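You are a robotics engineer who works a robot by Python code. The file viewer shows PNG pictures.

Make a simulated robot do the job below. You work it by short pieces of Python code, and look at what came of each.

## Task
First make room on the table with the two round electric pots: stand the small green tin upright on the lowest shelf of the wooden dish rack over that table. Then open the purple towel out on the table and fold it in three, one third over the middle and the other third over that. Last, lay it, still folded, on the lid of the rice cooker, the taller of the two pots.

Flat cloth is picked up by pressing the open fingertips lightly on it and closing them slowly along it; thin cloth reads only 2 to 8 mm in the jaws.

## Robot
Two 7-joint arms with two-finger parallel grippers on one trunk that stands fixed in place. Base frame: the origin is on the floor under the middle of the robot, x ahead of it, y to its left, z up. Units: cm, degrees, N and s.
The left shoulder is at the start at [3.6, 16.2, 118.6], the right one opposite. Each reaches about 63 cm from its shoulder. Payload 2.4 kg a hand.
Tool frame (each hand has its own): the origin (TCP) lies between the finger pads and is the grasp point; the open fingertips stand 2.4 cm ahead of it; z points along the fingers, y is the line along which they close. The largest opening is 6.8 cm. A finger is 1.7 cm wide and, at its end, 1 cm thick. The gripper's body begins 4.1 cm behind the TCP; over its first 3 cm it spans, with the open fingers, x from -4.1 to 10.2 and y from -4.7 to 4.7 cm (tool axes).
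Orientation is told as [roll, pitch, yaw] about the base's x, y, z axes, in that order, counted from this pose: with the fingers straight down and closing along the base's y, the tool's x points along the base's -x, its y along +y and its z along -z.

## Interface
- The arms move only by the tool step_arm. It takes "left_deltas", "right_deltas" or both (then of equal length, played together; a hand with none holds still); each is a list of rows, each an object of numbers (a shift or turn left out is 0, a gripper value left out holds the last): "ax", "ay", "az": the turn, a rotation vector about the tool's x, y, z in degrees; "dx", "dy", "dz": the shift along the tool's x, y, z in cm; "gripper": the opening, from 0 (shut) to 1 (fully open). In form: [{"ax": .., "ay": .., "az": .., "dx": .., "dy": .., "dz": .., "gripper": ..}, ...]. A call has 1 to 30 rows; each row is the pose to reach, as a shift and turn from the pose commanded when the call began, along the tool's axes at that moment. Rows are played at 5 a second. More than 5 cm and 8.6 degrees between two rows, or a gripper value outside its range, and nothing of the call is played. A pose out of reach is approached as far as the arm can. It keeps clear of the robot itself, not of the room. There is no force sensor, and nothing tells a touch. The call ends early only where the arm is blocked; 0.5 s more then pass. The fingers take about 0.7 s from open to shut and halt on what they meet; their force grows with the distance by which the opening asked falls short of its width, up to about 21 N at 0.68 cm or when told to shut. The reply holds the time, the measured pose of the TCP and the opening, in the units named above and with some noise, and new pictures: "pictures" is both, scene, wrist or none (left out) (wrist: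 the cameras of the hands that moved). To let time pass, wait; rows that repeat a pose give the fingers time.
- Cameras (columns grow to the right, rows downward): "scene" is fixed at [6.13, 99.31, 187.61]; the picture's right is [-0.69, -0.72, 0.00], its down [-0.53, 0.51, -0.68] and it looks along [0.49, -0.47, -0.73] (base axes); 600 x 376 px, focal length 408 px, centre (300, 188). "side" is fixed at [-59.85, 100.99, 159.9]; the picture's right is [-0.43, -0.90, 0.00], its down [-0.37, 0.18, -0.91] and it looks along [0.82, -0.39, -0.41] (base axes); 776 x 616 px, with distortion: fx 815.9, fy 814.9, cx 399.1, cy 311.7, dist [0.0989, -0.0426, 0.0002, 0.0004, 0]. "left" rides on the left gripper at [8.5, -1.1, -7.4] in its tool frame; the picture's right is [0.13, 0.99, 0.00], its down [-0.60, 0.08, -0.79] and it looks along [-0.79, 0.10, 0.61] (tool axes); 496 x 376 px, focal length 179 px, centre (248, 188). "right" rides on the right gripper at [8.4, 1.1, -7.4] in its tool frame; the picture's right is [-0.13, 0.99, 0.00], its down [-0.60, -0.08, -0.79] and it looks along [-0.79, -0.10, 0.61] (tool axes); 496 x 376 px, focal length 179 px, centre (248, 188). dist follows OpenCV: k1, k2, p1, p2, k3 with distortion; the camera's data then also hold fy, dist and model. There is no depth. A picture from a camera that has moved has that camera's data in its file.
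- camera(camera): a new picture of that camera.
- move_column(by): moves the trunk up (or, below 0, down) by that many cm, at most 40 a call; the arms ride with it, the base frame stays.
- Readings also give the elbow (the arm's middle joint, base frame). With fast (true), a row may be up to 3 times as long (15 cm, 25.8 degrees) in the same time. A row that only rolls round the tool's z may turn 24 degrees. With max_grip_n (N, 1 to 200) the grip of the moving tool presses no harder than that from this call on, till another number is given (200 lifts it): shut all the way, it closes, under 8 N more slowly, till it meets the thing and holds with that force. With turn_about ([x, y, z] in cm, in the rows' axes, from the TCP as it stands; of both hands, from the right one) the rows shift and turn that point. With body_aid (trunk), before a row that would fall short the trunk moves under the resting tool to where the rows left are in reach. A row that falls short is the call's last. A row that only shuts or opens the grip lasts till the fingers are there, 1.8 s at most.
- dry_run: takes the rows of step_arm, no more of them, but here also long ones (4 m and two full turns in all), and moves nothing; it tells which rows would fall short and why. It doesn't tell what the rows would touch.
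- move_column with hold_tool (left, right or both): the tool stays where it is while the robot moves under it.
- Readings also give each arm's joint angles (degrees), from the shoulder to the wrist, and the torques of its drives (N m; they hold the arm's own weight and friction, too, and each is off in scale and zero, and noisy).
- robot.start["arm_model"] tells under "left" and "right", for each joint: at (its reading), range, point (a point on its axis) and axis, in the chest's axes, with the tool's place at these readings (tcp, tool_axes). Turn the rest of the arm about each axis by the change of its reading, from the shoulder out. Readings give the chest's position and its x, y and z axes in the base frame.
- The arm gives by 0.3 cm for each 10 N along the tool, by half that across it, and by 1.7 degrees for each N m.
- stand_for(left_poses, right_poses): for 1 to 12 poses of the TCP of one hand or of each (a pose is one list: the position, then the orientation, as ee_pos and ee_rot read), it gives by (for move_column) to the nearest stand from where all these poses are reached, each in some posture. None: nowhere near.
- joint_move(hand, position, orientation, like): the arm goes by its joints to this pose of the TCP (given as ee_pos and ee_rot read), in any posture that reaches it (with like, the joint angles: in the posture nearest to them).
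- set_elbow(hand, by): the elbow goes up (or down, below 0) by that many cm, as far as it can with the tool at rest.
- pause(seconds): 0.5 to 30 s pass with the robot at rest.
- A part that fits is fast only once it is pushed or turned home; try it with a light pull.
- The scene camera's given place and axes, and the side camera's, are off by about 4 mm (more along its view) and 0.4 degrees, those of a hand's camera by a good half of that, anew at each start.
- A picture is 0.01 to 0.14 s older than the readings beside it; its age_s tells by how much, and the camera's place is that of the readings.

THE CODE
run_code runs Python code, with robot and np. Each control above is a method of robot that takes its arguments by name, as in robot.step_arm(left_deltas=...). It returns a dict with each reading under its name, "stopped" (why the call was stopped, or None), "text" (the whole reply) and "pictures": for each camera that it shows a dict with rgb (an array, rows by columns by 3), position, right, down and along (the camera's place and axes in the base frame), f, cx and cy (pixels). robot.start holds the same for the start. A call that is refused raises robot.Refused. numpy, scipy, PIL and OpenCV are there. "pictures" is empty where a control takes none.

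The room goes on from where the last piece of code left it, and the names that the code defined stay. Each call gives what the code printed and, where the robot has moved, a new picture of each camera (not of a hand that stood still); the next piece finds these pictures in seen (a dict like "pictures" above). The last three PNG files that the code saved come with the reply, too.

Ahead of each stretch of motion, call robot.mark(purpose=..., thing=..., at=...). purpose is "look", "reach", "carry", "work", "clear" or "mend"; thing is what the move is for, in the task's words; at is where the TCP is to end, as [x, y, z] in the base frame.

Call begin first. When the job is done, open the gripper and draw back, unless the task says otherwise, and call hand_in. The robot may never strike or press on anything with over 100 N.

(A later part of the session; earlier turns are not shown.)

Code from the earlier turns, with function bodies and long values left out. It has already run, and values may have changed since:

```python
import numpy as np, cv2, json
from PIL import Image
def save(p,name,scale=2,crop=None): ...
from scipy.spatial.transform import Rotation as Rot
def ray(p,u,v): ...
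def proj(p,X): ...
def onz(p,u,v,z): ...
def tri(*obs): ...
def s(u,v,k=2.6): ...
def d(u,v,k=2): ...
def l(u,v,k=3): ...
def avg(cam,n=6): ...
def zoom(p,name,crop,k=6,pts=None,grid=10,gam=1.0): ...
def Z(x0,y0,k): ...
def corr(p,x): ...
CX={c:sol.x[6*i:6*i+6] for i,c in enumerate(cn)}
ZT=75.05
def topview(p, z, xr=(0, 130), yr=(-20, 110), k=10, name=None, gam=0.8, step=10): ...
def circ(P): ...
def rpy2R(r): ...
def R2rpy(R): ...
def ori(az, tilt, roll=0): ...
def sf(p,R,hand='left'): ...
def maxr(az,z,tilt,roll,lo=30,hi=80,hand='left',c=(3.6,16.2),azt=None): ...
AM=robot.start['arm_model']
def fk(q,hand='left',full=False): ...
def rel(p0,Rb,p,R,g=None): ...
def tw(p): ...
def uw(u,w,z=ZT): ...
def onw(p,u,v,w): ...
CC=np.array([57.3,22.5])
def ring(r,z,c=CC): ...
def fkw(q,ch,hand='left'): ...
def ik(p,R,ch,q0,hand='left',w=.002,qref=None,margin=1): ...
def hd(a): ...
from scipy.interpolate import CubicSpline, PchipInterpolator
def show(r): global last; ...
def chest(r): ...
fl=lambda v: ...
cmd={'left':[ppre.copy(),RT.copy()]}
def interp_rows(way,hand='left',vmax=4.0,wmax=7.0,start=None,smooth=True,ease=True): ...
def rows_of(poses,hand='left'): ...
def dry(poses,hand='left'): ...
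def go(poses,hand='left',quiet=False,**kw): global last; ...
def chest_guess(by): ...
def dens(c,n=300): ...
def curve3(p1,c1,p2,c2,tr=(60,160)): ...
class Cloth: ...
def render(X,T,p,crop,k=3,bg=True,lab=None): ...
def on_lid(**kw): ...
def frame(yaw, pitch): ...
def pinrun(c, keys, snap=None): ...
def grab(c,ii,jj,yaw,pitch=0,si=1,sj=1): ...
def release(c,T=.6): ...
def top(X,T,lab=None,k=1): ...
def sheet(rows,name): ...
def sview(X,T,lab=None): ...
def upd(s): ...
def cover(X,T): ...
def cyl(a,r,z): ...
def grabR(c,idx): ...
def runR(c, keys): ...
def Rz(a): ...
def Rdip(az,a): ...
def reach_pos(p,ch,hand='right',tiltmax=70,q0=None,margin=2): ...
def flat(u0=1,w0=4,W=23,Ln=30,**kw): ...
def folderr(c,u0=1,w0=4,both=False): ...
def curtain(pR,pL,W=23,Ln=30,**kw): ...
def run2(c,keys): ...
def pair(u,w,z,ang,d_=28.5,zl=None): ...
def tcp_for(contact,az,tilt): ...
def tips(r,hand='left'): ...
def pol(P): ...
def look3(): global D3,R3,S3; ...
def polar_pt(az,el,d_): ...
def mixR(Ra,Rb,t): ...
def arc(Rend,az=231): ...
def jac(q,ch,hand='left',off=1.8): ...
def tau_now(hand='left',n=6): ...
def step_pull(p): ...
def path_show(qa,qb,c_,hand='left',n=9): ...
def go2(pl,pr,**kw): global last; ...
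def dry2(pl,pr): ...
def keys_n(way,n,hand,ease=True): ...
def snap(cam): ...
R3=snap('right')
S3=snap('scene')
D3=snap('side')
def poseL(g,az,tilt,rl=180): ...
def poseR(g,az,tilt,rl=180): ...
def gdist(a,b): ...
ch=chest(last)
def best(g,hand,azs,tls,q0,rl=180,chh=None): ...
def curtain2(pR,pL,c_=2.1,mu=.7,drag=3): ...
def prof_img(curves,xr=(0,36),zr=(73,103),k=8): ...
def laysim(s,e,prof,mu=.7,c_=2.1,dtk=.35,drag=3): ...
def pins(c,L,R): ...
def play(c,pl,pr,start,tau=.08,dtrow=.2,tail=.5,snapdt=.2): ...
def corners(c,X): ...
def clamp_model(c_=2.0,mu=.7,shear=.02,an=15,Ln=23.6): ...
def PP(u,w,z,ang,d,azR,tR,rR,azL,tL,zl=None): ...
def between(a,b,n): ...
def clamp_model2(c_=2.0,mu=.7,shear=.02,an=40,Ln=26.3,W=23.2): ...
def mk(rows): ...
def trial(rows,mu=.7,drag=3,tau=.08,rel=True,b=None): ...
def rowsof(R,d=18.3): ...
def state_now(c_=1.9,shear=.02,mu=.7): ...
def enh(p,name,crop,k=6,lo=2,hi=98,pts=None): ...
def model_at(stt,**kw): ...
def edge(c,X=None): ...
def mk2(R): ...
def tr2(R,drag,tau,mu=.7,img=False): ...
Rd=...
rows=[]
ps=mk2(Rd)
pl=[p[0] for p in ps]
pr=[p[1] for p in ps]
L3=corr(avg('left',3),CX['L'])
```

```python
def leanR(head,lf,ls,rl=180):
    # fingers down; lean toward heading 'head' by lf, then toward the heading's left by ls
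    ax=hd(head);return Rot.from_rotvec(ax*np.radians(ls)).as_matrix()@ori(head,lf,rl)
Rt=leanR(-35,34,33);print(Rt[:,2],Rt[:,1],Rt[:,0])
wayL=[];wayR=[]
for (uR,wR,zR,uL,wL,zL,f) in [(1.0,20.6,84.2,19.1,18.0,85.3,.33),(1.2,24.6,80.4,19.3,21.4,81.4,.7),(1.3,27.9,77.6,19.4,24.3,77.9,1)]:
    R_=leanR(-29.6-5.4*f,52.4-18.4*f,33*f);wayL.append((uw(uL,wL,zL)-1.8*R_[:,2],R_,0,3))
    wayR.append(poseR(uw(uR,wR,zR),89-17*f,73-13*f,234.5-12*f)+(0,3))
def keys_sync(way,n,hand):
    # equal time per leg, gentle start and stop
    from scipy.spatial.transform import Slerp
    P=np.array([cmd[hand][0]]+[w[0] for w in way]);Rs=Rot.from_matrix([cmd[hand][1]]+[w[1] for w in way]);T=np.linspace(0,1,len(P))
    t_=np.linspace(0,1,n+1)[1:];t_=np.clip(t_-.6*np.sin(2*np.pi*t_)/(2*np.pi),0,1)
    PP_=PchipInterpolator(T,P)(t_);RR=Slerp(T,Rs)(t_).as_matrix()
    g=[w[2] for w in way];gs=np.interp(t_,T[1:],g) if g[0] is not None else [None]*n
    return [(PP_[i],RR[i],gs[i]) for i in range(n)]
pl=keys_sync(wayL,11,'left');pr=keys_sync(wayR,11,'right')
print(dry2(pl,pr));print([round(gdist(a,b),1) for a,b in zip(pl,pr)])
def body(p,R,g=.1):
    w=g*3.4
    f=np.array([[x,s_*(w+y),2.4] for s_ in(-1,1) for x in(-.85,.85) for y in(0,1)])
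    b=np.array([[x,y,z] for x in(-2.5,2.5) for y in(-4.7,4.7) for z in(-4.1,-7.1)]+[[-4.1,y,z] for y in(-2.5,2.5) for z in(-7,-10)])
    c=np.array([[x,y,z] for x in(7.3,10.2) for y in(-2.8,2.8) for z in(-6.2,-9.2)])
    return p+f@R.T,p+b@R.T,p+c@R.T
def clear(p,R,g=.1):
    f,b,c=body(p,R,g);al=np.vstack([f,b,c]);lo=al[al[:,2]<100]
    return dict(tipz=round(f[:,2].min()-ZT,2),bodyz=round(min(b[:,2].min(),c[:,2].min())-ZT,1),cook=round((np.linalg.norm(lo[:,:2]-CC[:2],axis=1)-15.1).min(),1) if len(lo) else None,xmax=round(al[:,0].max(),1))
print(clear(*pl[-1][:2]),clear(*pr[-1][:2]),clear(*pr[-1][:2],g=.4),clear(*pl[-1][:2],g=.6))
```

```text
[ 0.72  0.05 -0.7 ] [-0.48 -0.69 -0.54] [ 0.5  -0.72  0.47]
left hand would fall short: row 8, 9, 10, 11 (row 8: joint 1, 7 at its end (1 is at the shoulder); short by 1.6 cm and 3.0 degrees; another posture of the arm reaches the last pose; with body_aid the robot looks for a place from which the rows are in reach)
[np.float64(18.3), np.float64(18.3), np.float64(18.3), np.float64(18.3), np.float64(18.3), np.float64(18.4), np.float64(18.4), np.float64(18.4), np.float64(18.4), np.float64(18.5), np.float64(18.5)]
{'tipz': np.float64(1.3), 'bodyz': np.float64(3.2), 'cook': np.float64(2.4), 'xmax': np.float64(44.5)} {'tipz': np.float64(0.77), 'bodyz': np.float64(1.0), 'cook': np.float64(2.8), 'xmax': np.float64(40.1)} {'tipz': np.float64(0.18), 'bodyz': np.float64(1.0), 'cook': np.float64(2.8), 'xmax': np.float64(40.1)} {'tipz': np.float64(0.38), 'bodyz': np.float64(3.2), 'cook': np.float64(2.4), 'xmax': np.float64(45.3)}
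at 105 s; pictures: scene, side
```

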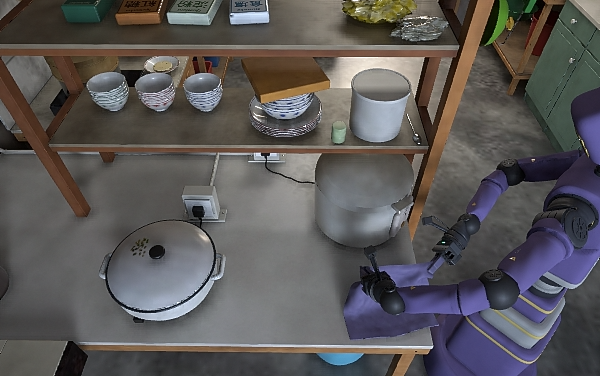

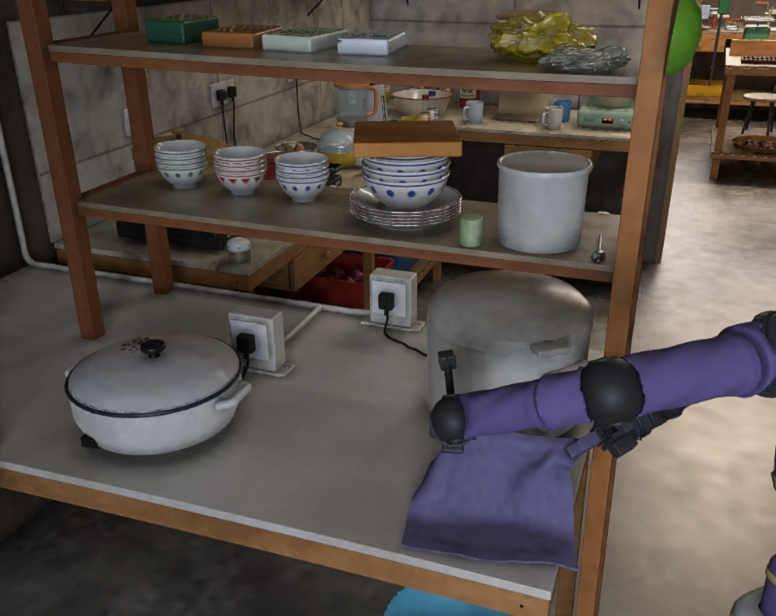

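```python
print(AM['left']['range'])
ch=chest(last)
def family(p,R,hand='left',q0=None,chh=None,zs=None):
    chh=chh or ch;rg=np.array(AM[hand]['range']);lo,hi=rg[:,0]+1,rg[:,1]-1;out=[];rng=np.random.default_rng(0)
    for k in range(40):
        q=rng.uniform(lo,hi);q,e,ea=ik(p,R,chh,q,hand,w=.0005)
        if e<.05 and ea<.3:
            T,A,pts=fkw(q,chh,hand);out.append((round(pts[3][2],0),np.round(q).astype(int).tolist(),np.round(pts[3]).tolist()))
    out.sort();return out
for nm,a in (('now',cmd['left']),('mid',pl[5]),('end',pl[-1])):
    print(nm)
    for o in family(a[0],a[1])[::2]: print('  ',o)
```

```text
[[-66.0, 170.0], [-23.0, 147.0], [-147.0, 147.0], [2.0, 144.0], [-164.0, 164.0], [-115.0, 115.0], [-172.0, 172.0]]
now
   (np.float64(96.0), [22, 46, 44, 61, -109, 94, -73], [11.0, 35.0, 96.0])
   (np.float64(96.0), [28, 43, 50, 61, -120, 99, -76], [12.0, 34.0, 96.0])
   (np.float64(98.0), [51, 33, 74, 61, -163, 114, -94], [19.0, 31.0, 98.0])
   (np.float64(102.0), [-1, 67, 19, 61, -66, 68, -74], [6.0, 39.0, 102.0])
   (np.float64(103.0), [76, 31, 99, 61, 151, 111, -118], [22.0, 31.0, 103.0])
   (np.float64(107.0), [87, 34, 111, 61, 131, 105, -127], [23.0, 32.0, 107.0])
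   (np.float64(109.0), [14, 89, -36, 61, 163, -53, 86], [7.0, 40.0, 109.0])
   (np.float64(109.0), [37, 89, -59, 61, -15, 52, -95], [7.0, 40.0, 109.0])
   (np.float64(110.0), [-43, 93, 15, 61, -7, 52, -99], [8.0, 40.0, 110.0])
   (np.float64(111.0), [104, 42, 128, 61, 103, 90, -134], [21.0, 34.0, 111.0])
   (np.float64(112.0), [109, 45, 134, 61, -86, -85, 45], [20.0, 35.0, 112.0])
   (np.float64(113.0), [115, 49, 140, 61, 83, 78, -135], [19.0, 36.0, 113.0])
   (np.float64(114.0), [120, 54, 146, 61, 73, 72, -133], [17.0, 37.0, 114.0])
mid
   (np.float64(91.0), [31, 20, 52, 77, 33, -88, 89], [15.0, 27.0, 91.0])
   (np.float64(92.0), [32, 19, 54, 77, 31, -89, 87], [16.0, 26.0, 92.0])
   (np.float64(93.0), [42, 14, 66, 77, -163, 94, -104], [19.0, 24.0, 93.0])
   (np.float64(95.0), [7, 49, 17, 77, -107, 58, -69], [7.0, 35.0, 95.0])
   (np.float64(99.0), [3, 63, 2, 77, -91, 43, -65], [7.0, 38.0, 99.0])
   (np.float64(103.0), [78, 12, 108, 77, 148, 89, -141], [26.0, 24.0, 103.0])
   (np.float64(105.0), [85, 15, 116, 77, -41, -84, 33], [27.0, 25.0, 105.0])
   (np.float64(106.0), [35, 82, -57, 77, -53, 22, -78], [9.0, 40.0, 106.0])
   (np.float64(107.0), [55, 83, -81, 77, -43, 20, -84], [9.0, 40.0, 107.0])
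   (np.float64(108.0), [77, 83, -107, 77, 147, -18, 88], [10.0, 40.0, 108.0])
   (np.float64(111.0), [-63, 105, 20, 77, 18, 16, -131], [12.0, 39.0, 111.0])
   (np.float64(112.0), [108, 34, 146, 77, 107, 58, -165], [24.0, 31.0, 112.0])
end
   (np.float64(89.0), [26, 11, 44, 79, 26, -66, 84], [14.0, 23.0, 89.0])
   (np.float64(90.0), [34, 5, 57, 79, -163, 70, -107], [17.0, 20.0, 90.0])
   (np.float64(91.0), [12, 34, 15, 79, -136, 50, -68], [9.0, 30.0, 91.0])
   (np.float64(95.0), [10, 49, -4, 79, -128, 38, -53], [8.0, 34.0, 95.0])
   (np.float64(97.0), [11, 55, -13, 79, -126, 33, -46], [9.0, 36.0, 97.0])
   (np.float64(99.0), [70, -1, 106, 79, 163, 70, -148], [26.0, 18.0, 99.0])
   (np.float64(100.0), [20, 65, -35, 79, -126, 23, -31], [10.0, 37.0, 100.0])
   (np.float64(101.0), [25, 67, -43, 79, 53, -20, 154], [10.0, 38.0, 101.0])
   (np.float64(103.0), [46, 72, -74, 79, -137, 13, -5], [12.0, 38.0, 103.0])
   (np.float64(104.0), [83, 6, 125, 79, -30, -64, 15], [27.0, 21.0, 104.0])
   (np.float64(106.0), [73, 72, -110, 79, 12, -9, -142], [13.0, 38.0, 106.0])
   (np.float64(108.0), [92, 67, -139, 79, 149, 10, 92], [16.0, 38.0, 108.0])
   (np.float64(108.0), [96, 65, -146, 79, 140, 12, 104], [16.0, 37.0, 108.0])
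at 105 s; pictures: none, as the robot has not moved
```

```python
robot.mark(purpose='work',thing='purple towel: lower the elbow to finish laying it open',at=list(np.round(cmd['left'][0],1)))
r=robot.set_elbow(hand='left',by=-9);last=r
print(r['clock'],r['left_ee_pos'],r['left_ee_rot'],r['left_joint angles'],r['left_elbow'],r['left_gripper_width'],r['stopped'],r['chest position']);print(r['text'][-300:])
print(cmd['left'][0],R2rpy(cmd['left'][1]))
print(dry2(pl,pr))
```

```text
105.2 [34.94, 46.62, 89.78] [0.1, 52.6, 151.1] [-44.3, 91.4, 18.7, 61.9, -10.8, 51.3, -96.9] [7.1, 40.26, 109.61] 0.63 None [2.86, 0.39, 110.71]
 -105.2, 74.3, 4.2, -8.1, -62.9]
right_joint torques: [6.13, -2.63, 2.5, 1.44, -0.32, 0.5, -0.09]
right_elbow: [23.73, -7.08, 99.14]
trunk travel left (down, up): [-32.0, 53.0]
chest position: [2.86, 0.39, 110.71]
chest axes: [[0.9943, -0.0004, -0.1065], [0.0, 1.0, -0.004], [0.1065, 0.0039, 0.9943]]
[34.59 46.6  89.9 ] [  0.    52.4  150.76]
left hand would fall short: row 8, 9, 10, 11 (row 8: joint 1, 7 at its end (1 is at the shoulder); short by 1.6 cm and 3.0 degrees; another posture of the arm reaches the last pose; with body_aid the robot looks for a place from which the rows are in reach)
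at 105 s; pictures: scene, side
```

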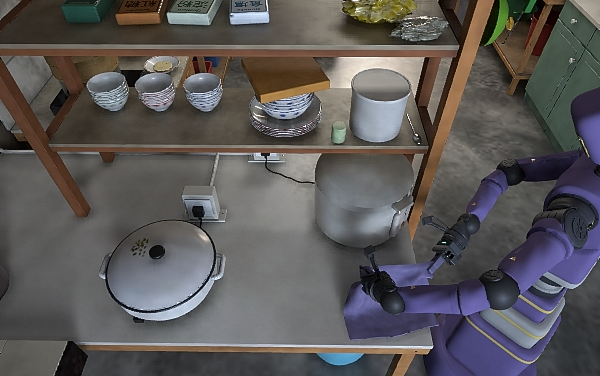

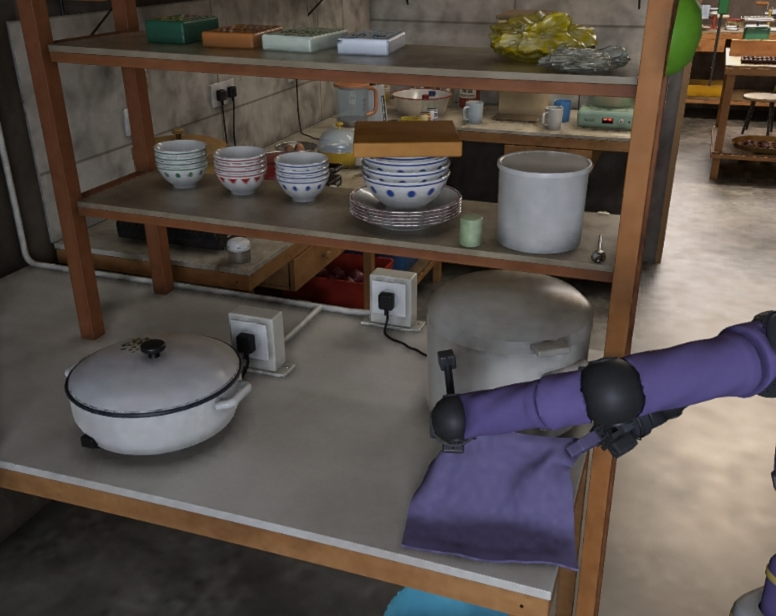

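```python
print(r['text'][:500])
def layplan(head,lf,ls,uE=19.4,wE=24.3):
    wayL=[]
    for (uL,wL,zL,f) in [(19.1,18.0,85.3,.33),(19.3,21.4,81.4,.7),(uE,wE,77.9,1)]:
        R_=leanR(-29.6+(head+29.6)*f,52.4+(lf-52.4)*f,ls*f);wayL.append((uw(uL,wL,zL)-1.8*R_[:,2],R_,0,3))
    return keys_sync(wayL,11,'left')
for a in [(-35,34,0),(-35,34,15),(-35,45,15),(-20,45,0),(-10,45,0),(0,45,0),(-10,40,10),(-35,50,30),(-20,50,15),(-45,35,0)]:
    p_=layplan(*a);print(a,np.round(p_[-1][1][:,2],2),dry(p_)[:130])
```

```text
clock: 105.2
left_ee_pos: [34.94, 46.62, 89.78]
left_ee_rot: [0.1, 52.6, 151.1]
left_gripper_width: 0.63
left_joint angles: [-44.3, 91.4, 18.7, 61.9, -10.8, 51.3, -96.9]
left_joint torques: [3.19, 7.08, 4.5, -1.46, 0.52, -0.45, 0.09]
left_elbow: [7.1, 40.26, 109.61]
left hand out of reach, approached as far as the arm can: row 1
right_ee_pos: [24.18, 30.41, 88.26]
right_ee_rot: [-69.3, 33.7, -168.9]
right_gripper_width: 0.33
right_joint angles: [67.6, -15.9, -105.2, 74.3, 4.2, -8.1, -62.9]
right
(-35, 34, 0) [ 0.46 -0.32 -0.83] left hand would fall short: row 6, 7, 8, 9, 10, 11 (row 6: joint 1 at its end (1 is at the shoulder); short by 1.8 cm and 2.0 degr
(-35, 34, 15) [ 0.58 -0.14 -0.8 ] left hand would fall short: row 7, 8, 9, 10, 11 (row 7: joint 1 at its end (1 is at the shoulder); short by 0.5 cm and 1.0 degrees
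(-35, 45, 15) [ 0.68 -0.26 -0.68] left hand would fall short: row 6, 7, 8, 9, 10, 11 (row 6: joint 1 at its end (1 is at the shoulder); short by 0.9 cm and 1.0 degr
(-20, 45, 0) [ 0.66 -0.24 -0.71] left hand would fall short: row 6, 7, 8, 9, 10, 11 (row 6: joint 1 at its end (1 is at the shoulder); short by 0.6 cm and 0.0 degr
(-10, 45, 0) [ 0.7  -0.12 -0.71] left hand would fall short: row 7, 8, 9, 10, 11 (row 7: joint 1 at its end (1 is at the shoulder); short by 0.6 cm and 1.0 degrees
(0, 45, 0) [ 0.71  0.   -0.71] left hand would fall short: row 8, 9, 10, 11 (row 8: joint 1 at its end (1 is at the shoulder); short by 0.9 cm and 2.0 degrees; a
(-10, 40, 10) [ 0.66  0.02 -0.75] left hand would fall short: row 8, 9, 10, 11 (row 8: joint 1 at its end (1 is at the shoulder); short by 0.3 cm and 0.0 degrees; a
(-35, 50, 30) [ 0.81 -0.18 -0.56] left hand would fall short: row 6, 7, 8, 9, 10, 11 (row 6: joint 1 at its end (1 is at the shoulder); short by 0.6 cm and 1.0 degr
(-20, 50, 15) [ 0.78 -0.11 -0.62] left hand would fall short: row 7, 8, 9, 10, 11 (row 7: joint 1 at its end (1 is at the shoulder); short by 1.4 cm and 2.0 degrees
(-45, 35, 0) [ 0.41 -0.41 -0.82] left hand would fall short: row 5, 6, 7, 8, 9, 10, 11 (row 5: joint 1 at its end (1 is at the shoulder); short by 1.1 cm and 2.0 d
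at 105 s; pictures: scene, side
```

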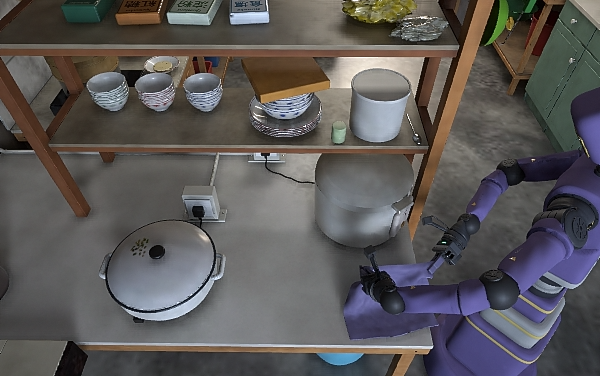

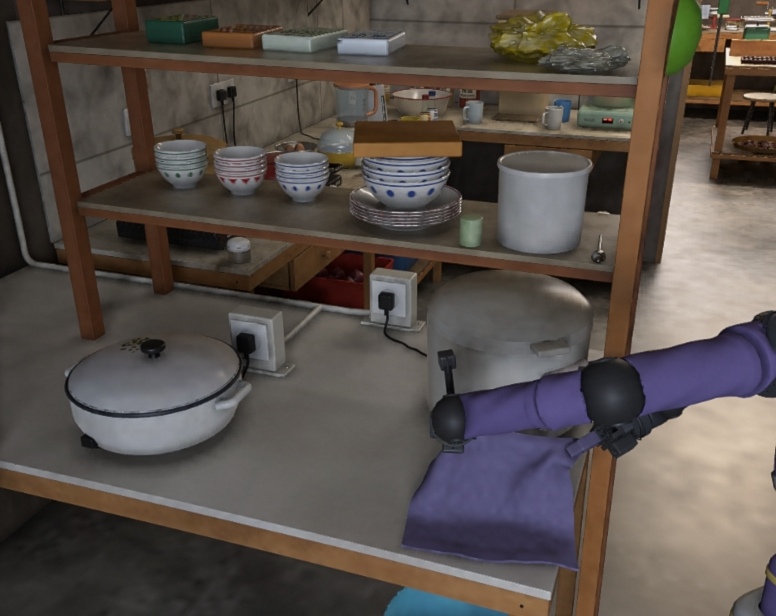

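```python
q0=np.array(last['left_joint angles']);T0,A0,_=fkw(q0,ch,'left');print(T0-last['left_ee_pos'])
gRpt=cmd['right'][0]+1.5*cmd['right'][1][:,2]
def stray(q1):
    out=[]
    for t in np.linspace(0,1,11):
        T,A,_=fkw(q0+(q1-q0)*t,ch,'left');out.append(np.r_[tw(T)-tw(T0),T[2]-T0[2],np.degrees(Rot.from_matrix(A.T@A0).magnitude()),np.linalg.norm(T+1.8*A[:,2]-gRpt)])
    return np.array(out)
for qs in ([14,89,-36,61,-15,52,-95],[0,85,-20,61,-25,55,-90],[-5,80,-5,61,-40,58,-84],[-5,74,8,61,-52,62,-78],[-1,67,19,61,-66,68,-74]):
    q1,e,ea=ik(T0,A0,ch,np.array(qs,float),'left');s=stray(q1)
    print(np.round(q1),round(e,2),'elbow z',round(fkw(q1,ch,'left')[2][3][2],1),'mid',np.round(s[5],1),'dist',np.round([s[:,4].min(),s[:,4].max()],1))
```

```text
[-0.27 -0.2   0.22]
[ 14.  89. -36.  62. -16.  52. -94.] 0.0 elbow z 108.9 mid [ 0.  -0.4  0.1  0.5 18.3] dist [18.2 18.3]
[ -1.  89. -20.  62. -17.  52. -93.] 0.0 elbow z 108.7 mid [ 0.  -0.4  0.1  0.4 18.3] dist [18.2 18.3]
[-12.  81.   5.  62. -37.  56. -84.] 0.0 elbow z 106.1 mid [-0.  -0.7  0.3  0.4 18.3] dist [18.2 18.3]
[ -8.  74.  12.  62. -51.  61. -78.] 0.0 elbow z 104.0 mid [-0.2 -1.   0.6  0.6 18.2] dist [18.2 18.2]
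[ -1.  67.  20.  62. -66.  68. -73.] 0.0 elbow z 101.7 mid [-0.4 -1.3  1.   1.7 18.1] dist [18.  18.2]
at 105 s; pictures: none, as the robot has not moved
```

```python
R_=cmd['left'][1];p_=uw(19.0,15.9,87.8)-1.8*R_[:,2]
q1,e,ea=ik(p_,R_,ch,np.array([-1,67,20,62,-66,68,-73.]),'left');print(np.round(q1),np.round(stray(q1)[::2],1))
robot.mark(purpose='work',thing='purple towel: lay it open on the table',at=list(np.round(p_,1)))
r=robot.joint_move(hand='left',position=list(map(float,p_)),orientation=list(map(float,R2rpy(R_))),like=list(map(float,q1)));last=r
cmd['left']=[p_,R_]
print(r['clock'],r['left_ee_pos'],p_,r['left_ee_rot'],r['left_joint angles'],r['left_elbow'],r['left_gripper_width'],r['right_gripper_width'],r['stopped'])
wayL=[];wayR=[]
for (uR,wR,zR,uL,wL,zL,f) in [(1.0,20.6,84.2,19.1,18.6,84.8,.33),(1.2,24.6,80.4,19.3,21.6,81.2,.7),(1.3,27.9,77.6,19.4,24.3,77.9,1)]:
    R_=leanR(-29.6-5.4*f,52.4-18.4*f,33*f);wayL.append((uw(uL,wL,zL)-1.8*R_[:,2],R_,0,3))
    wayR.append(poseR(uw(uR,wR,zR),89-17*f,73-13*f,234.5-12*f)+(0,3))
pl=keys_sync(wayL,11,'left');pr=keys_sync(wayR,11,'right')
print(dry2(pl,pr));print([float(round(gdist(a,b),1)) for a,b in zip(pl,pr)])
```

```text
[  3.  65.  15.  61. -68.  67. -74.] [[ 0.   0.   0.   0.  18.2]
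 [-0.1 -0.9  0.6  1.  18.2]
 [-0.3 -1.4  0.6  1.4 18.2]
 [-0.3 -1.3  0.1  1.2 18.1]
 [-0.2 -0.5 -0.5  0.7 18.1]
 [ 0.2  1.  -1.1  0.3 18.3]]
107.7 [35.5, 45.89, 88.9] [35.53 45.84 88.9 ] [0.0, 52.8, 150.6] [0.6, 66.2, 16.1, 62.3, -65.9, 65.7, -73.7] [6.32, 38.25, 101.14] 0.6 0.33 None
every row is in reach
[18.3, 18.3, 18.2, 18.2, 18.3, 18.3, 18.4, 18.4, 18.4, 18.4, 18.5]
at 108 s; pictures: scene, left, side
```

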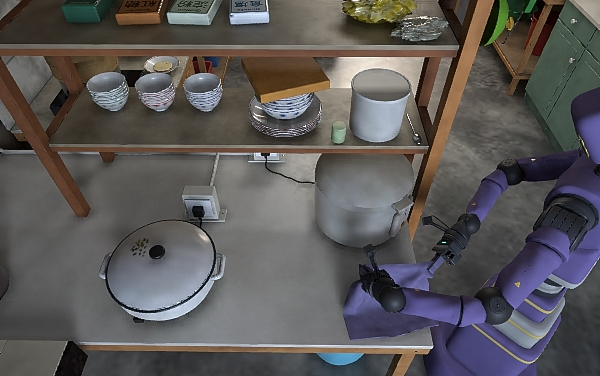

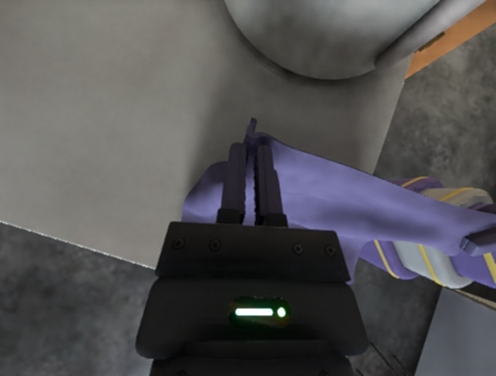

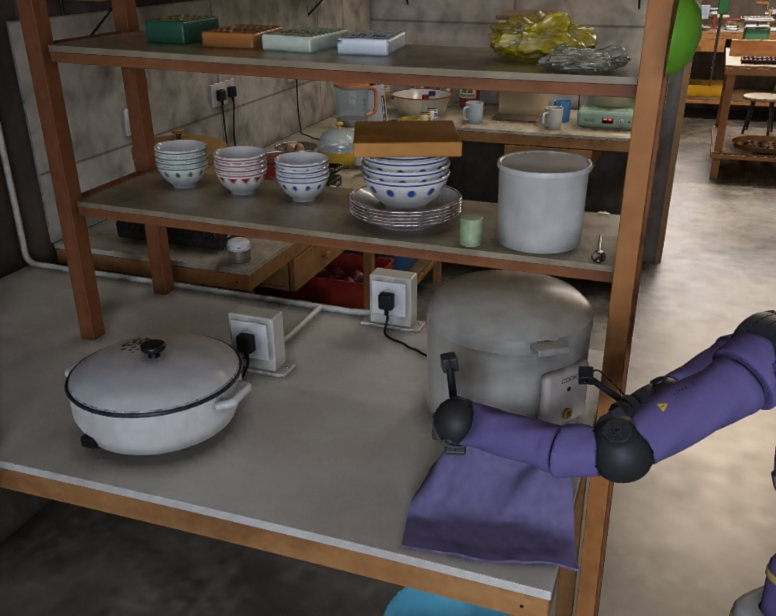

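```python
robot.mark(purpose='work',thing='purple towel: lay it open on the table',at=list(np.round(pl[-1][0],1)))
r=go2(pl,pr)
look3(); L3=corr(avg('left',3),CX['L'])
zoom(S3,'s.png',(310,200,480,360),k=7,gam=.8)
zoom(D3,'d.png',(380,340,660,600),k=4,gam=.8)
a=np.hstack([L3['rgb'],R3['rgb']]);Image.fromarray(cv2.resize(a,None,fx=1.6,fy=1.6,interpolation=cv2.INTER_CUBIC)).save('h.png')
```

```text
left t 110.6 pos [41.6, 39.14, 79.22] err [-0.11 -0.26  0.07] 0.2 w 0.69 q [9.7, 55.9, -12.3, 81.0, -127.3, 32.6, -43.5] tau [4.77, 9.56, 5.61, 1.47, -0.5, -1.06, 0.05] elbow [8.14, 35.64, 96.81]
right t 110.6 pos [32.27, 22.93, 78.41] err [-0.08  0.02  0.06] 0.4 w 0.33 q [63.2, -8.4, -110.5, 65.1, -1.1, -12.4, -66.0] tau [6.17, -1.45, 1.87, 1.45, -0.28, 0.29, -0.01] elbow [23.69, -10.21, 97.2]
at 111 s; pictures: scene, right, left, side, s.png, d.png, h.png
```

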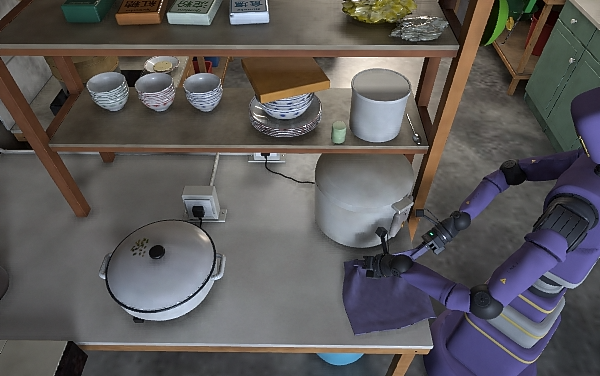

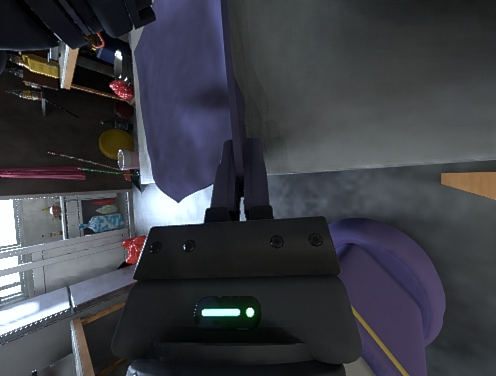

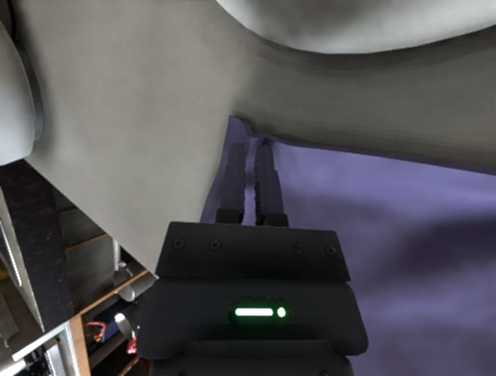

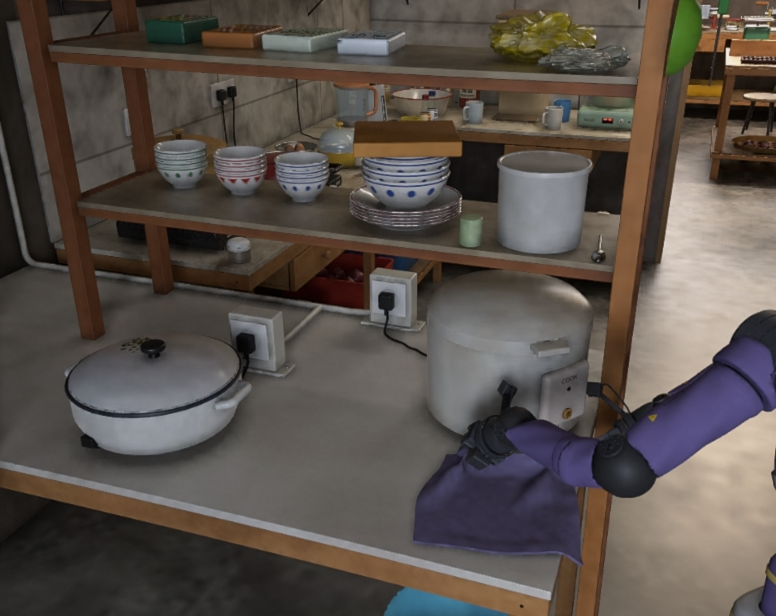

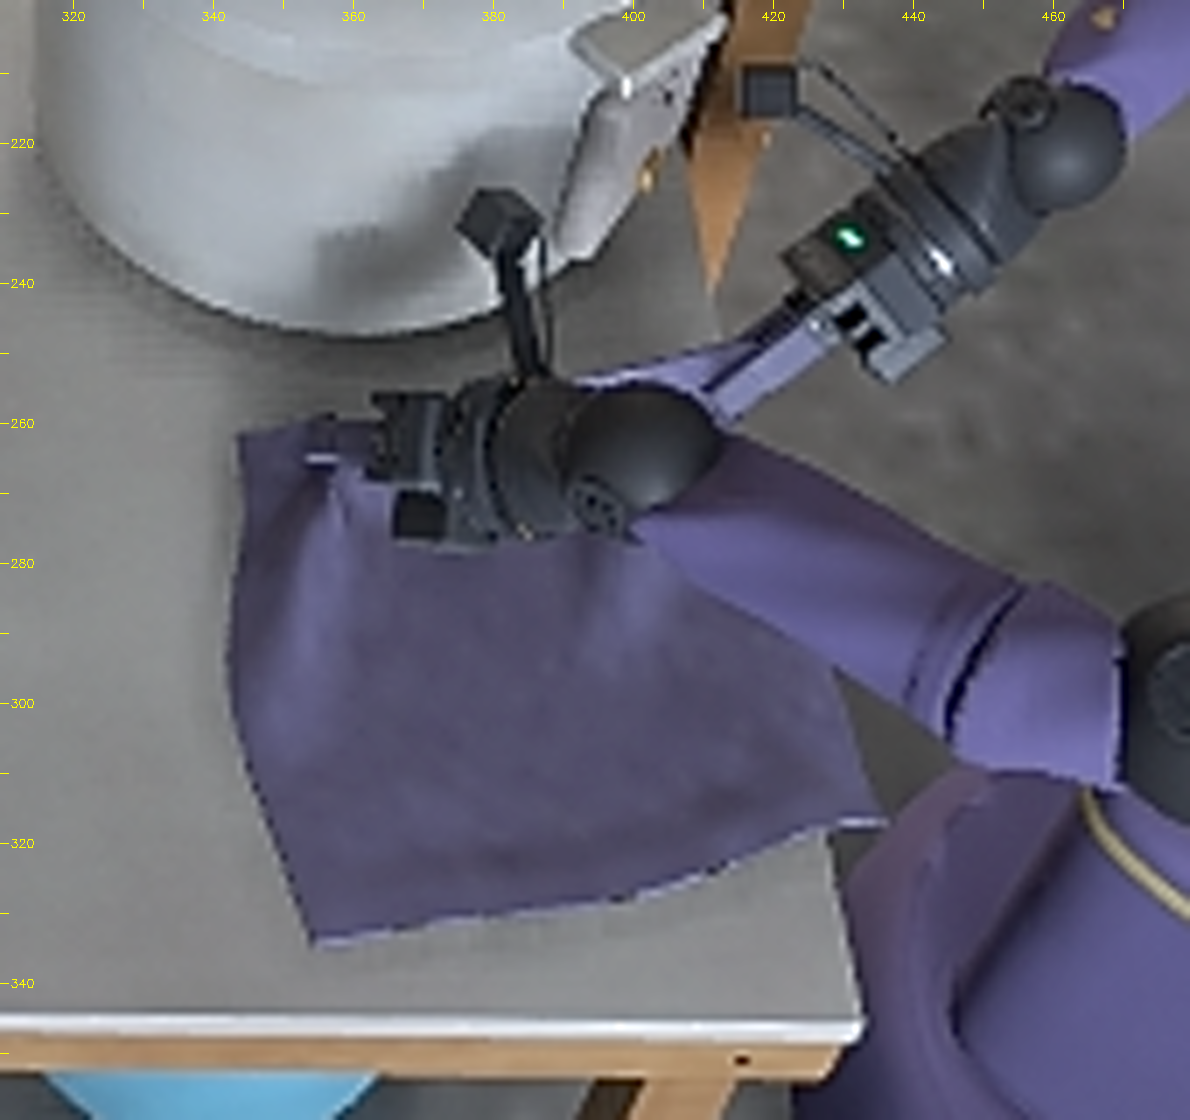

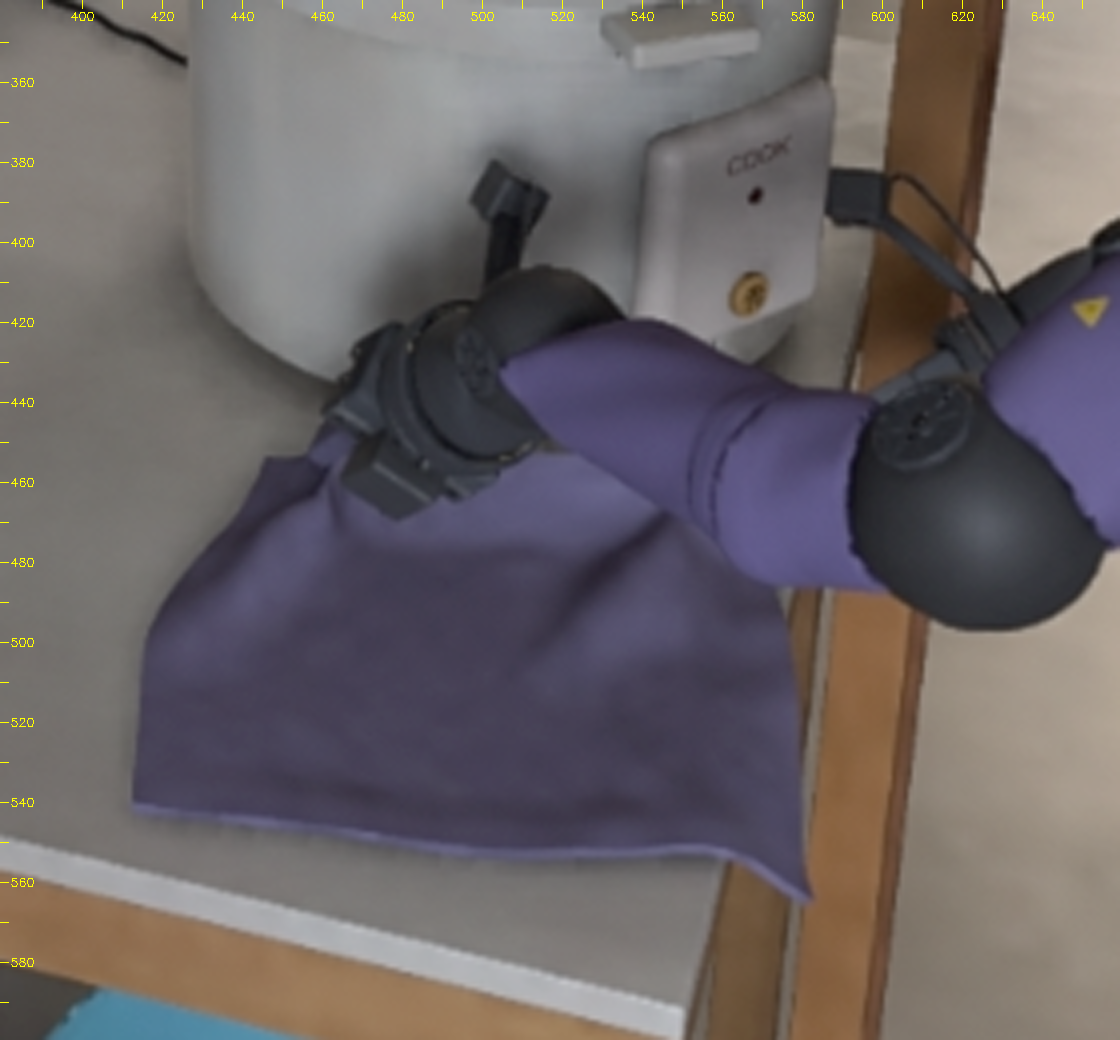

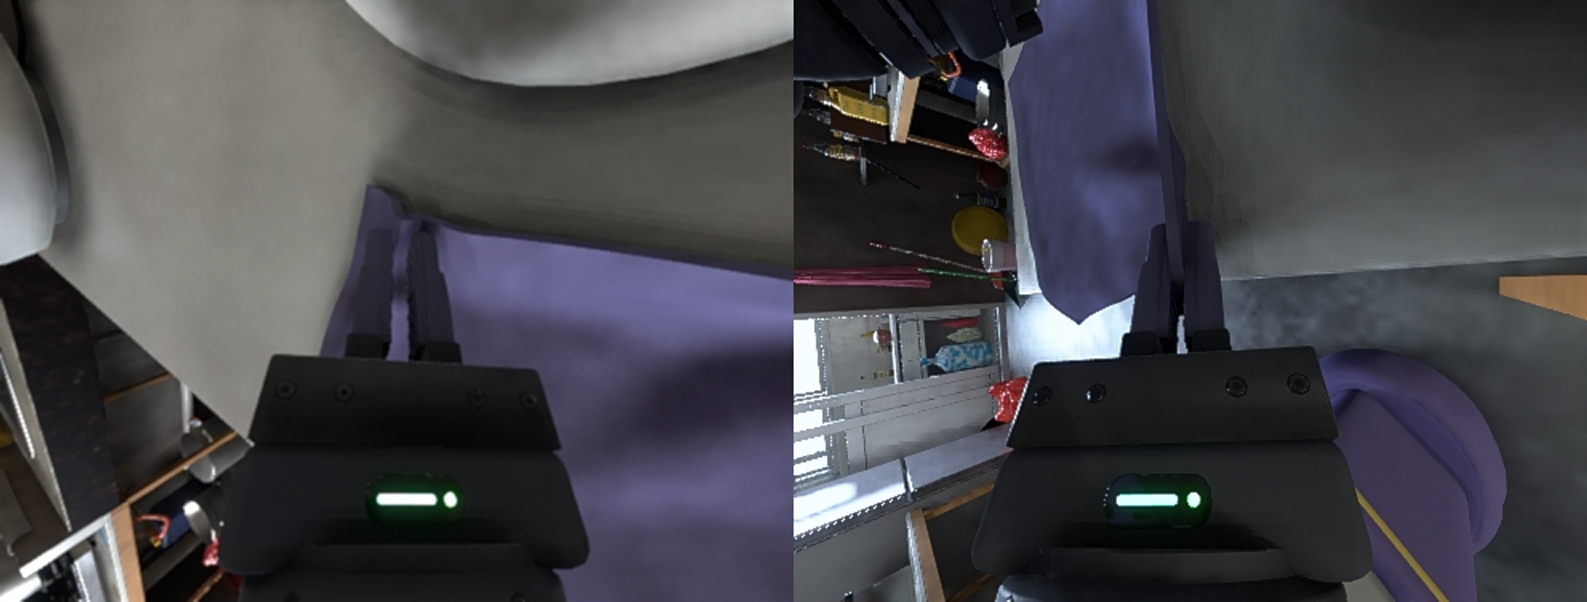

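```python
print(robot.start['right_ee_pos'],robot.start['right_ee_rot'])
pL,RL=cmd['left'];pR,RR=cmd['right']
e=hd(55)
wayL=[(pL+[0,0,.35]+.3*e,RL,.45),(pL+[0,0,.55]+2.2*e,RL,.6),(pL+[0,0,.7]+4.5*e,RL,.6),(pL+[0,0,4.5]+5.5*e+hd(135)*2,leanR(-35,36,28),.6),(pL+[0,0,11]+2.5*e+hd(135)*5,leanR(-35,38,18),.6)]
zt=RR[:,2];back=-np.array([zt[0],zt[1],0])/np.hypot(zt[0],zt[1])
wayR=[(pR+[0,0,.15],RR,.35),(pR+back*2.2+[0,0,.3],RR,.4),(pR+back*5.5+[-.5,0,1],RR,.4),(np.array([26.5,11,82]),ori(68,62,212),.4),(np.array([24,3,86]),ori(62,64,200),.4)]
pl=keys_sync(wayL,15,'left');pr=keys_sync(wayR,15,'right')
pl[0]=(pl[0][0],pl[0][1],.3);pr[0]=(pr[0][0],pr[0][1],.25)
for h,P in (('left',pl),('right',pr)):
    prev=cmd[h]
    for a in P:
        c_=clear(a[0],a[1],a[2]);print(h,round(np.linalg.norm(a[0]-prev[0]),1),round(np.degrees(Rot.from_matrix(prev[1].T@a[1]).magnitude()),1),np.round(tw(a[0]),1),round(a[2],2),{k:float(v) if v is not None else v for k,v in c_.items()});prev=a
print(dry2(pl,pr))
```

```text
[27.49, 3.51, 132.33] [0.1, 0.0, -0.1]
left 0.1 0.0 [18.4 23.4] 0.3 {'tipz': 0.99, 'bodyz': 3.3, 'cook': 2.4, 'xmax': 44.8}
left 0.1 0.0 [18.5 23.4] 0.45 {'tipz': 0.78, 'bodyz': 3.3, 'cook': 2.4, 'xmax': 45.1}
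left 0.1 0.0 [18.5 23.4] 0.45 {'tipz': 0.87, 'bodyz': 3.4, 'cook': 2.4, 'xmax': 45.1}
left 0.2 0.0 [18.7 23.4] 0.45 {'tipz': 0.97, 'bodyz': 3.5, 'cook': 2.4, 'xmax': 45.2}
left 0.4 0.0 [19.  23.3] 0.49 {'tipz': 1.0, 'bodyz': 3.6, 'cook': 2.5, 'xmax': 45.5}
left 1.0 0.0 [20.  23.2] 0.56 {'tipz': 0.96, 'bodyz': 3.7, 'cook': 2.5, 'xmax': 46.1}
left 1.2 0.0 [21.1 23. ] 0.6 {'tipz': 0.96, 'bodyz': 3.8, 'cook': 2.3, 'xmax': 46.9}
left 1.3 0.0 [22.4 22.9] 0.6 {'tipz': 1.03, 'bodyz': 3.9, 'cook': 2.2, 'xmax': 47.8}
left 1.3 1.5 [23.3 22.1] 0.6 {'tipz': 1.61, 'bodyz': 4.5, 'cook': 3.1, 'xmax': 47.8}
left 2.4 2.5 [23.9 20.9] 0.6 {'tipz': 3.71, 'bodyz': 6.7, 'cook': 4.4, 'xmax': 47.4}
left 2.1 2.8 [23.7 20.3] 0.6 {'tipz': 5.78, 'bodyz': 8.8, 'cook': 5.2, 'xmax': 46.8}
left 2.1 3.2 [22.9 19.6] 0.6 {'tipz': 7.73, 'bodyz': 10.9, 'cook': 6.1, 'xmax': 45.9}
left 1.9 2.4 [22.2 19. ] 0.6 {'tipz': 9.41, 'bodyz': 12.7, 'cook': 6.9, 'xmax': 44.9}
left 1.5 1.8 [21.5 18.4] 0.6 {'tipz': 10.74, 'bodyz': 14.1, 'cook': 7.6, 'xmax': 44.0}
left 1.3 1.4 [20.9 18. ] 0.6 {'tipz': 11.87, 'bodyz': 15.3, 'cook': 8.2, 'xmax': 43.3}
right 0.0 0.0 [ 0.1 28.5] 0.25 {'tipz': 0.5, 'bodyz': 1.0, 'cook': 2.8, 'xmax': 40.1}
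right 0.0 0.0 [ 0.1 28.5] 0.35 {'tipz': 0.32, 'bodyz': 1.1, 'cook': 2.8, 'xmax': 40.1}
right 0.0 0.0 [ 0.1 28.5] 0.35 {'tipz': 0.36, 'bodyz': 1.1, 'cook': 2.8, 'xmax': 40.1}
right 0.0 0.0 [ 0.1 28.5] 0.35 {'tipz': 0.4, 'bodyz': 1.1, 'cook': 2.8, 'xmax': 40.1}
right 0.2 0.0 [-0.1 28.6] 0.36 {'tipz': 0.43, 'bodyz': 1.2, 'cook': 2.9, 'xmax': 40.0}
right 1.2 0.0 [-1.1 29.1] 0.39 {'tipz': 0.45, 'bodyz': 1.2, 'cook': 3.6, 'xmax': 39.7}
right 1.5 0.0 [-2.4 29.7] 0.4 {'tipz': 0.56, 'bodyz': 1.4, 'cook': 4.5, 'xmax': 39.1}
right 1.8 0.0 [-4.1 30.3] 0.4 {'tipz': 0.94, 'bodyz': 1.8, 'cook': 5.9, 'xmax': 38.3}
right 2.8 2.7 [-6.8 31.1] 0.4 {'tipz': 1.73, 'bodyz': 2.5, 'cook': 8.5, 'xmax': 36.7}
right 4.0 4.4 [-10.4  32.1] 0.4 {'tipz': 3.19, 'bodyz': 3.9, 'cook': 12.2, 'xmax': 34.2}
right 3.5 3.9 [-13.4  33.2] 0.4 {'tipz': 4.6, 'bodyz': 5.3, 'cook': 15.4, 'xmax': 32.3}
right 2.8 3.4 [-15.7  34.3] 0.4 {'tipz': 5.87, 'bodyz': 6.6, 'cook': 17.2, 'xmax': 30.8}
right 2.2 2.5 [-17.5  35.3] 0.4 {'tipz': 6.93, 'bodyz': 7.7, 'cook': 18.5, 'xmax': 29.8}
right 1.7 1.9 [-18.8  36. ] 0.4 {'tipz': 7.76, 'bodyz': 8.5, 'cook': 19.5, 'xmax': 29.1}
right 1.4 1.5 [-19.8  36.7] 0.4 {'tipz': 8.45, 'bodyz': 9.2, 'cook': 20.4, 'xmax': 28.6}
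every row is in reach
at 111 s; pictures: scene, side
```

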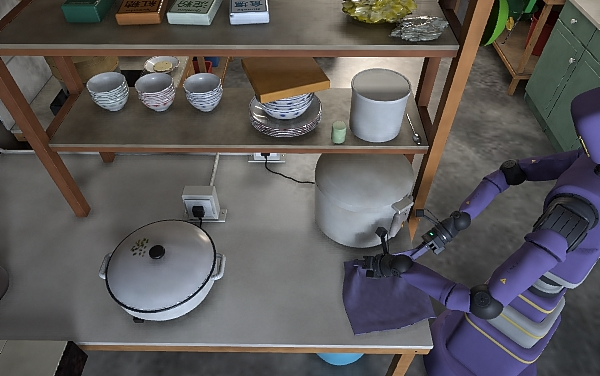

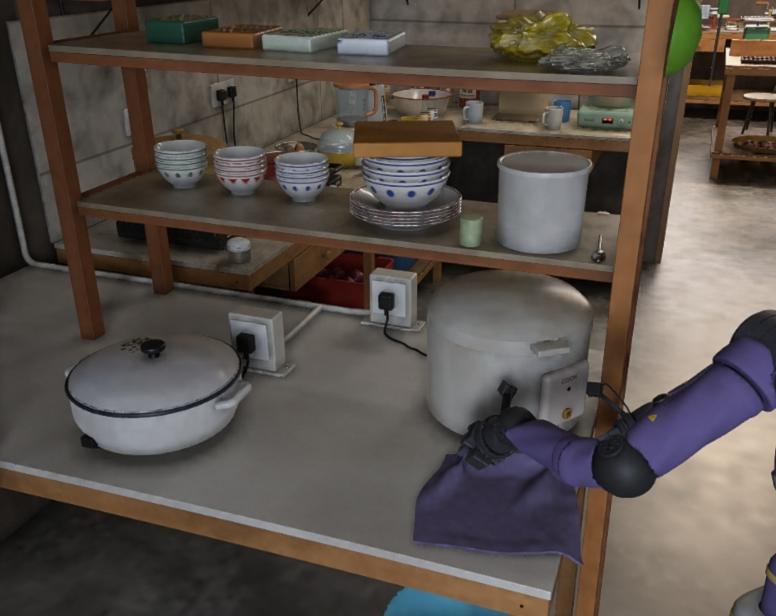

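```python
ix=[0,2,3,4,5,6,7,8,9,10,11,12,13,14]
pl2=[pl[i] for i in ix];pr2=[pr[i] for i in ix]
robot.mark(purpose='clear',thing='purple towel: let it go, open on the table',at=list(np.round(pl2[-1][0],1)))
r=go2(pl2,pr2)
look3(); L3=corr(avg('left',3),CX['L'])
zoom(S3,'s.png',(310,200,480,360),k=7,gam=.8)
zoom(D3,'d.png',(380,340,660,600),k=4,gam=.8)
```

```text
left t 114.9 pos [39.61, 45.02, 90.15] err [ 0.    0.04 -0.  ] 0.3 w 4.11 q [13.1, 73.6, -3.8, 72.6, -82.9, 53.3, -65.3] tau [3.86, 10.35, 4.68, 1.45, 0.29, -0.57, 0.07] elbow [8.11, 38.92, 104.19]
right t 114.9 pos [23.85, 2.99, 85.87] err [-0.15 -0.01 -0.13] 0.1 w 2.71 q [62.6, 45.4, -113.7, 136.7, -25.1, -40.4, -83.5] tau [4.06, 0.0, 2.11, 2.13, -0.79, 0.25, 0.08] elbow [19.53, -31.78, 99.58]
at 115 s; pictures: scene, right, left, side, s.png, d.png
```

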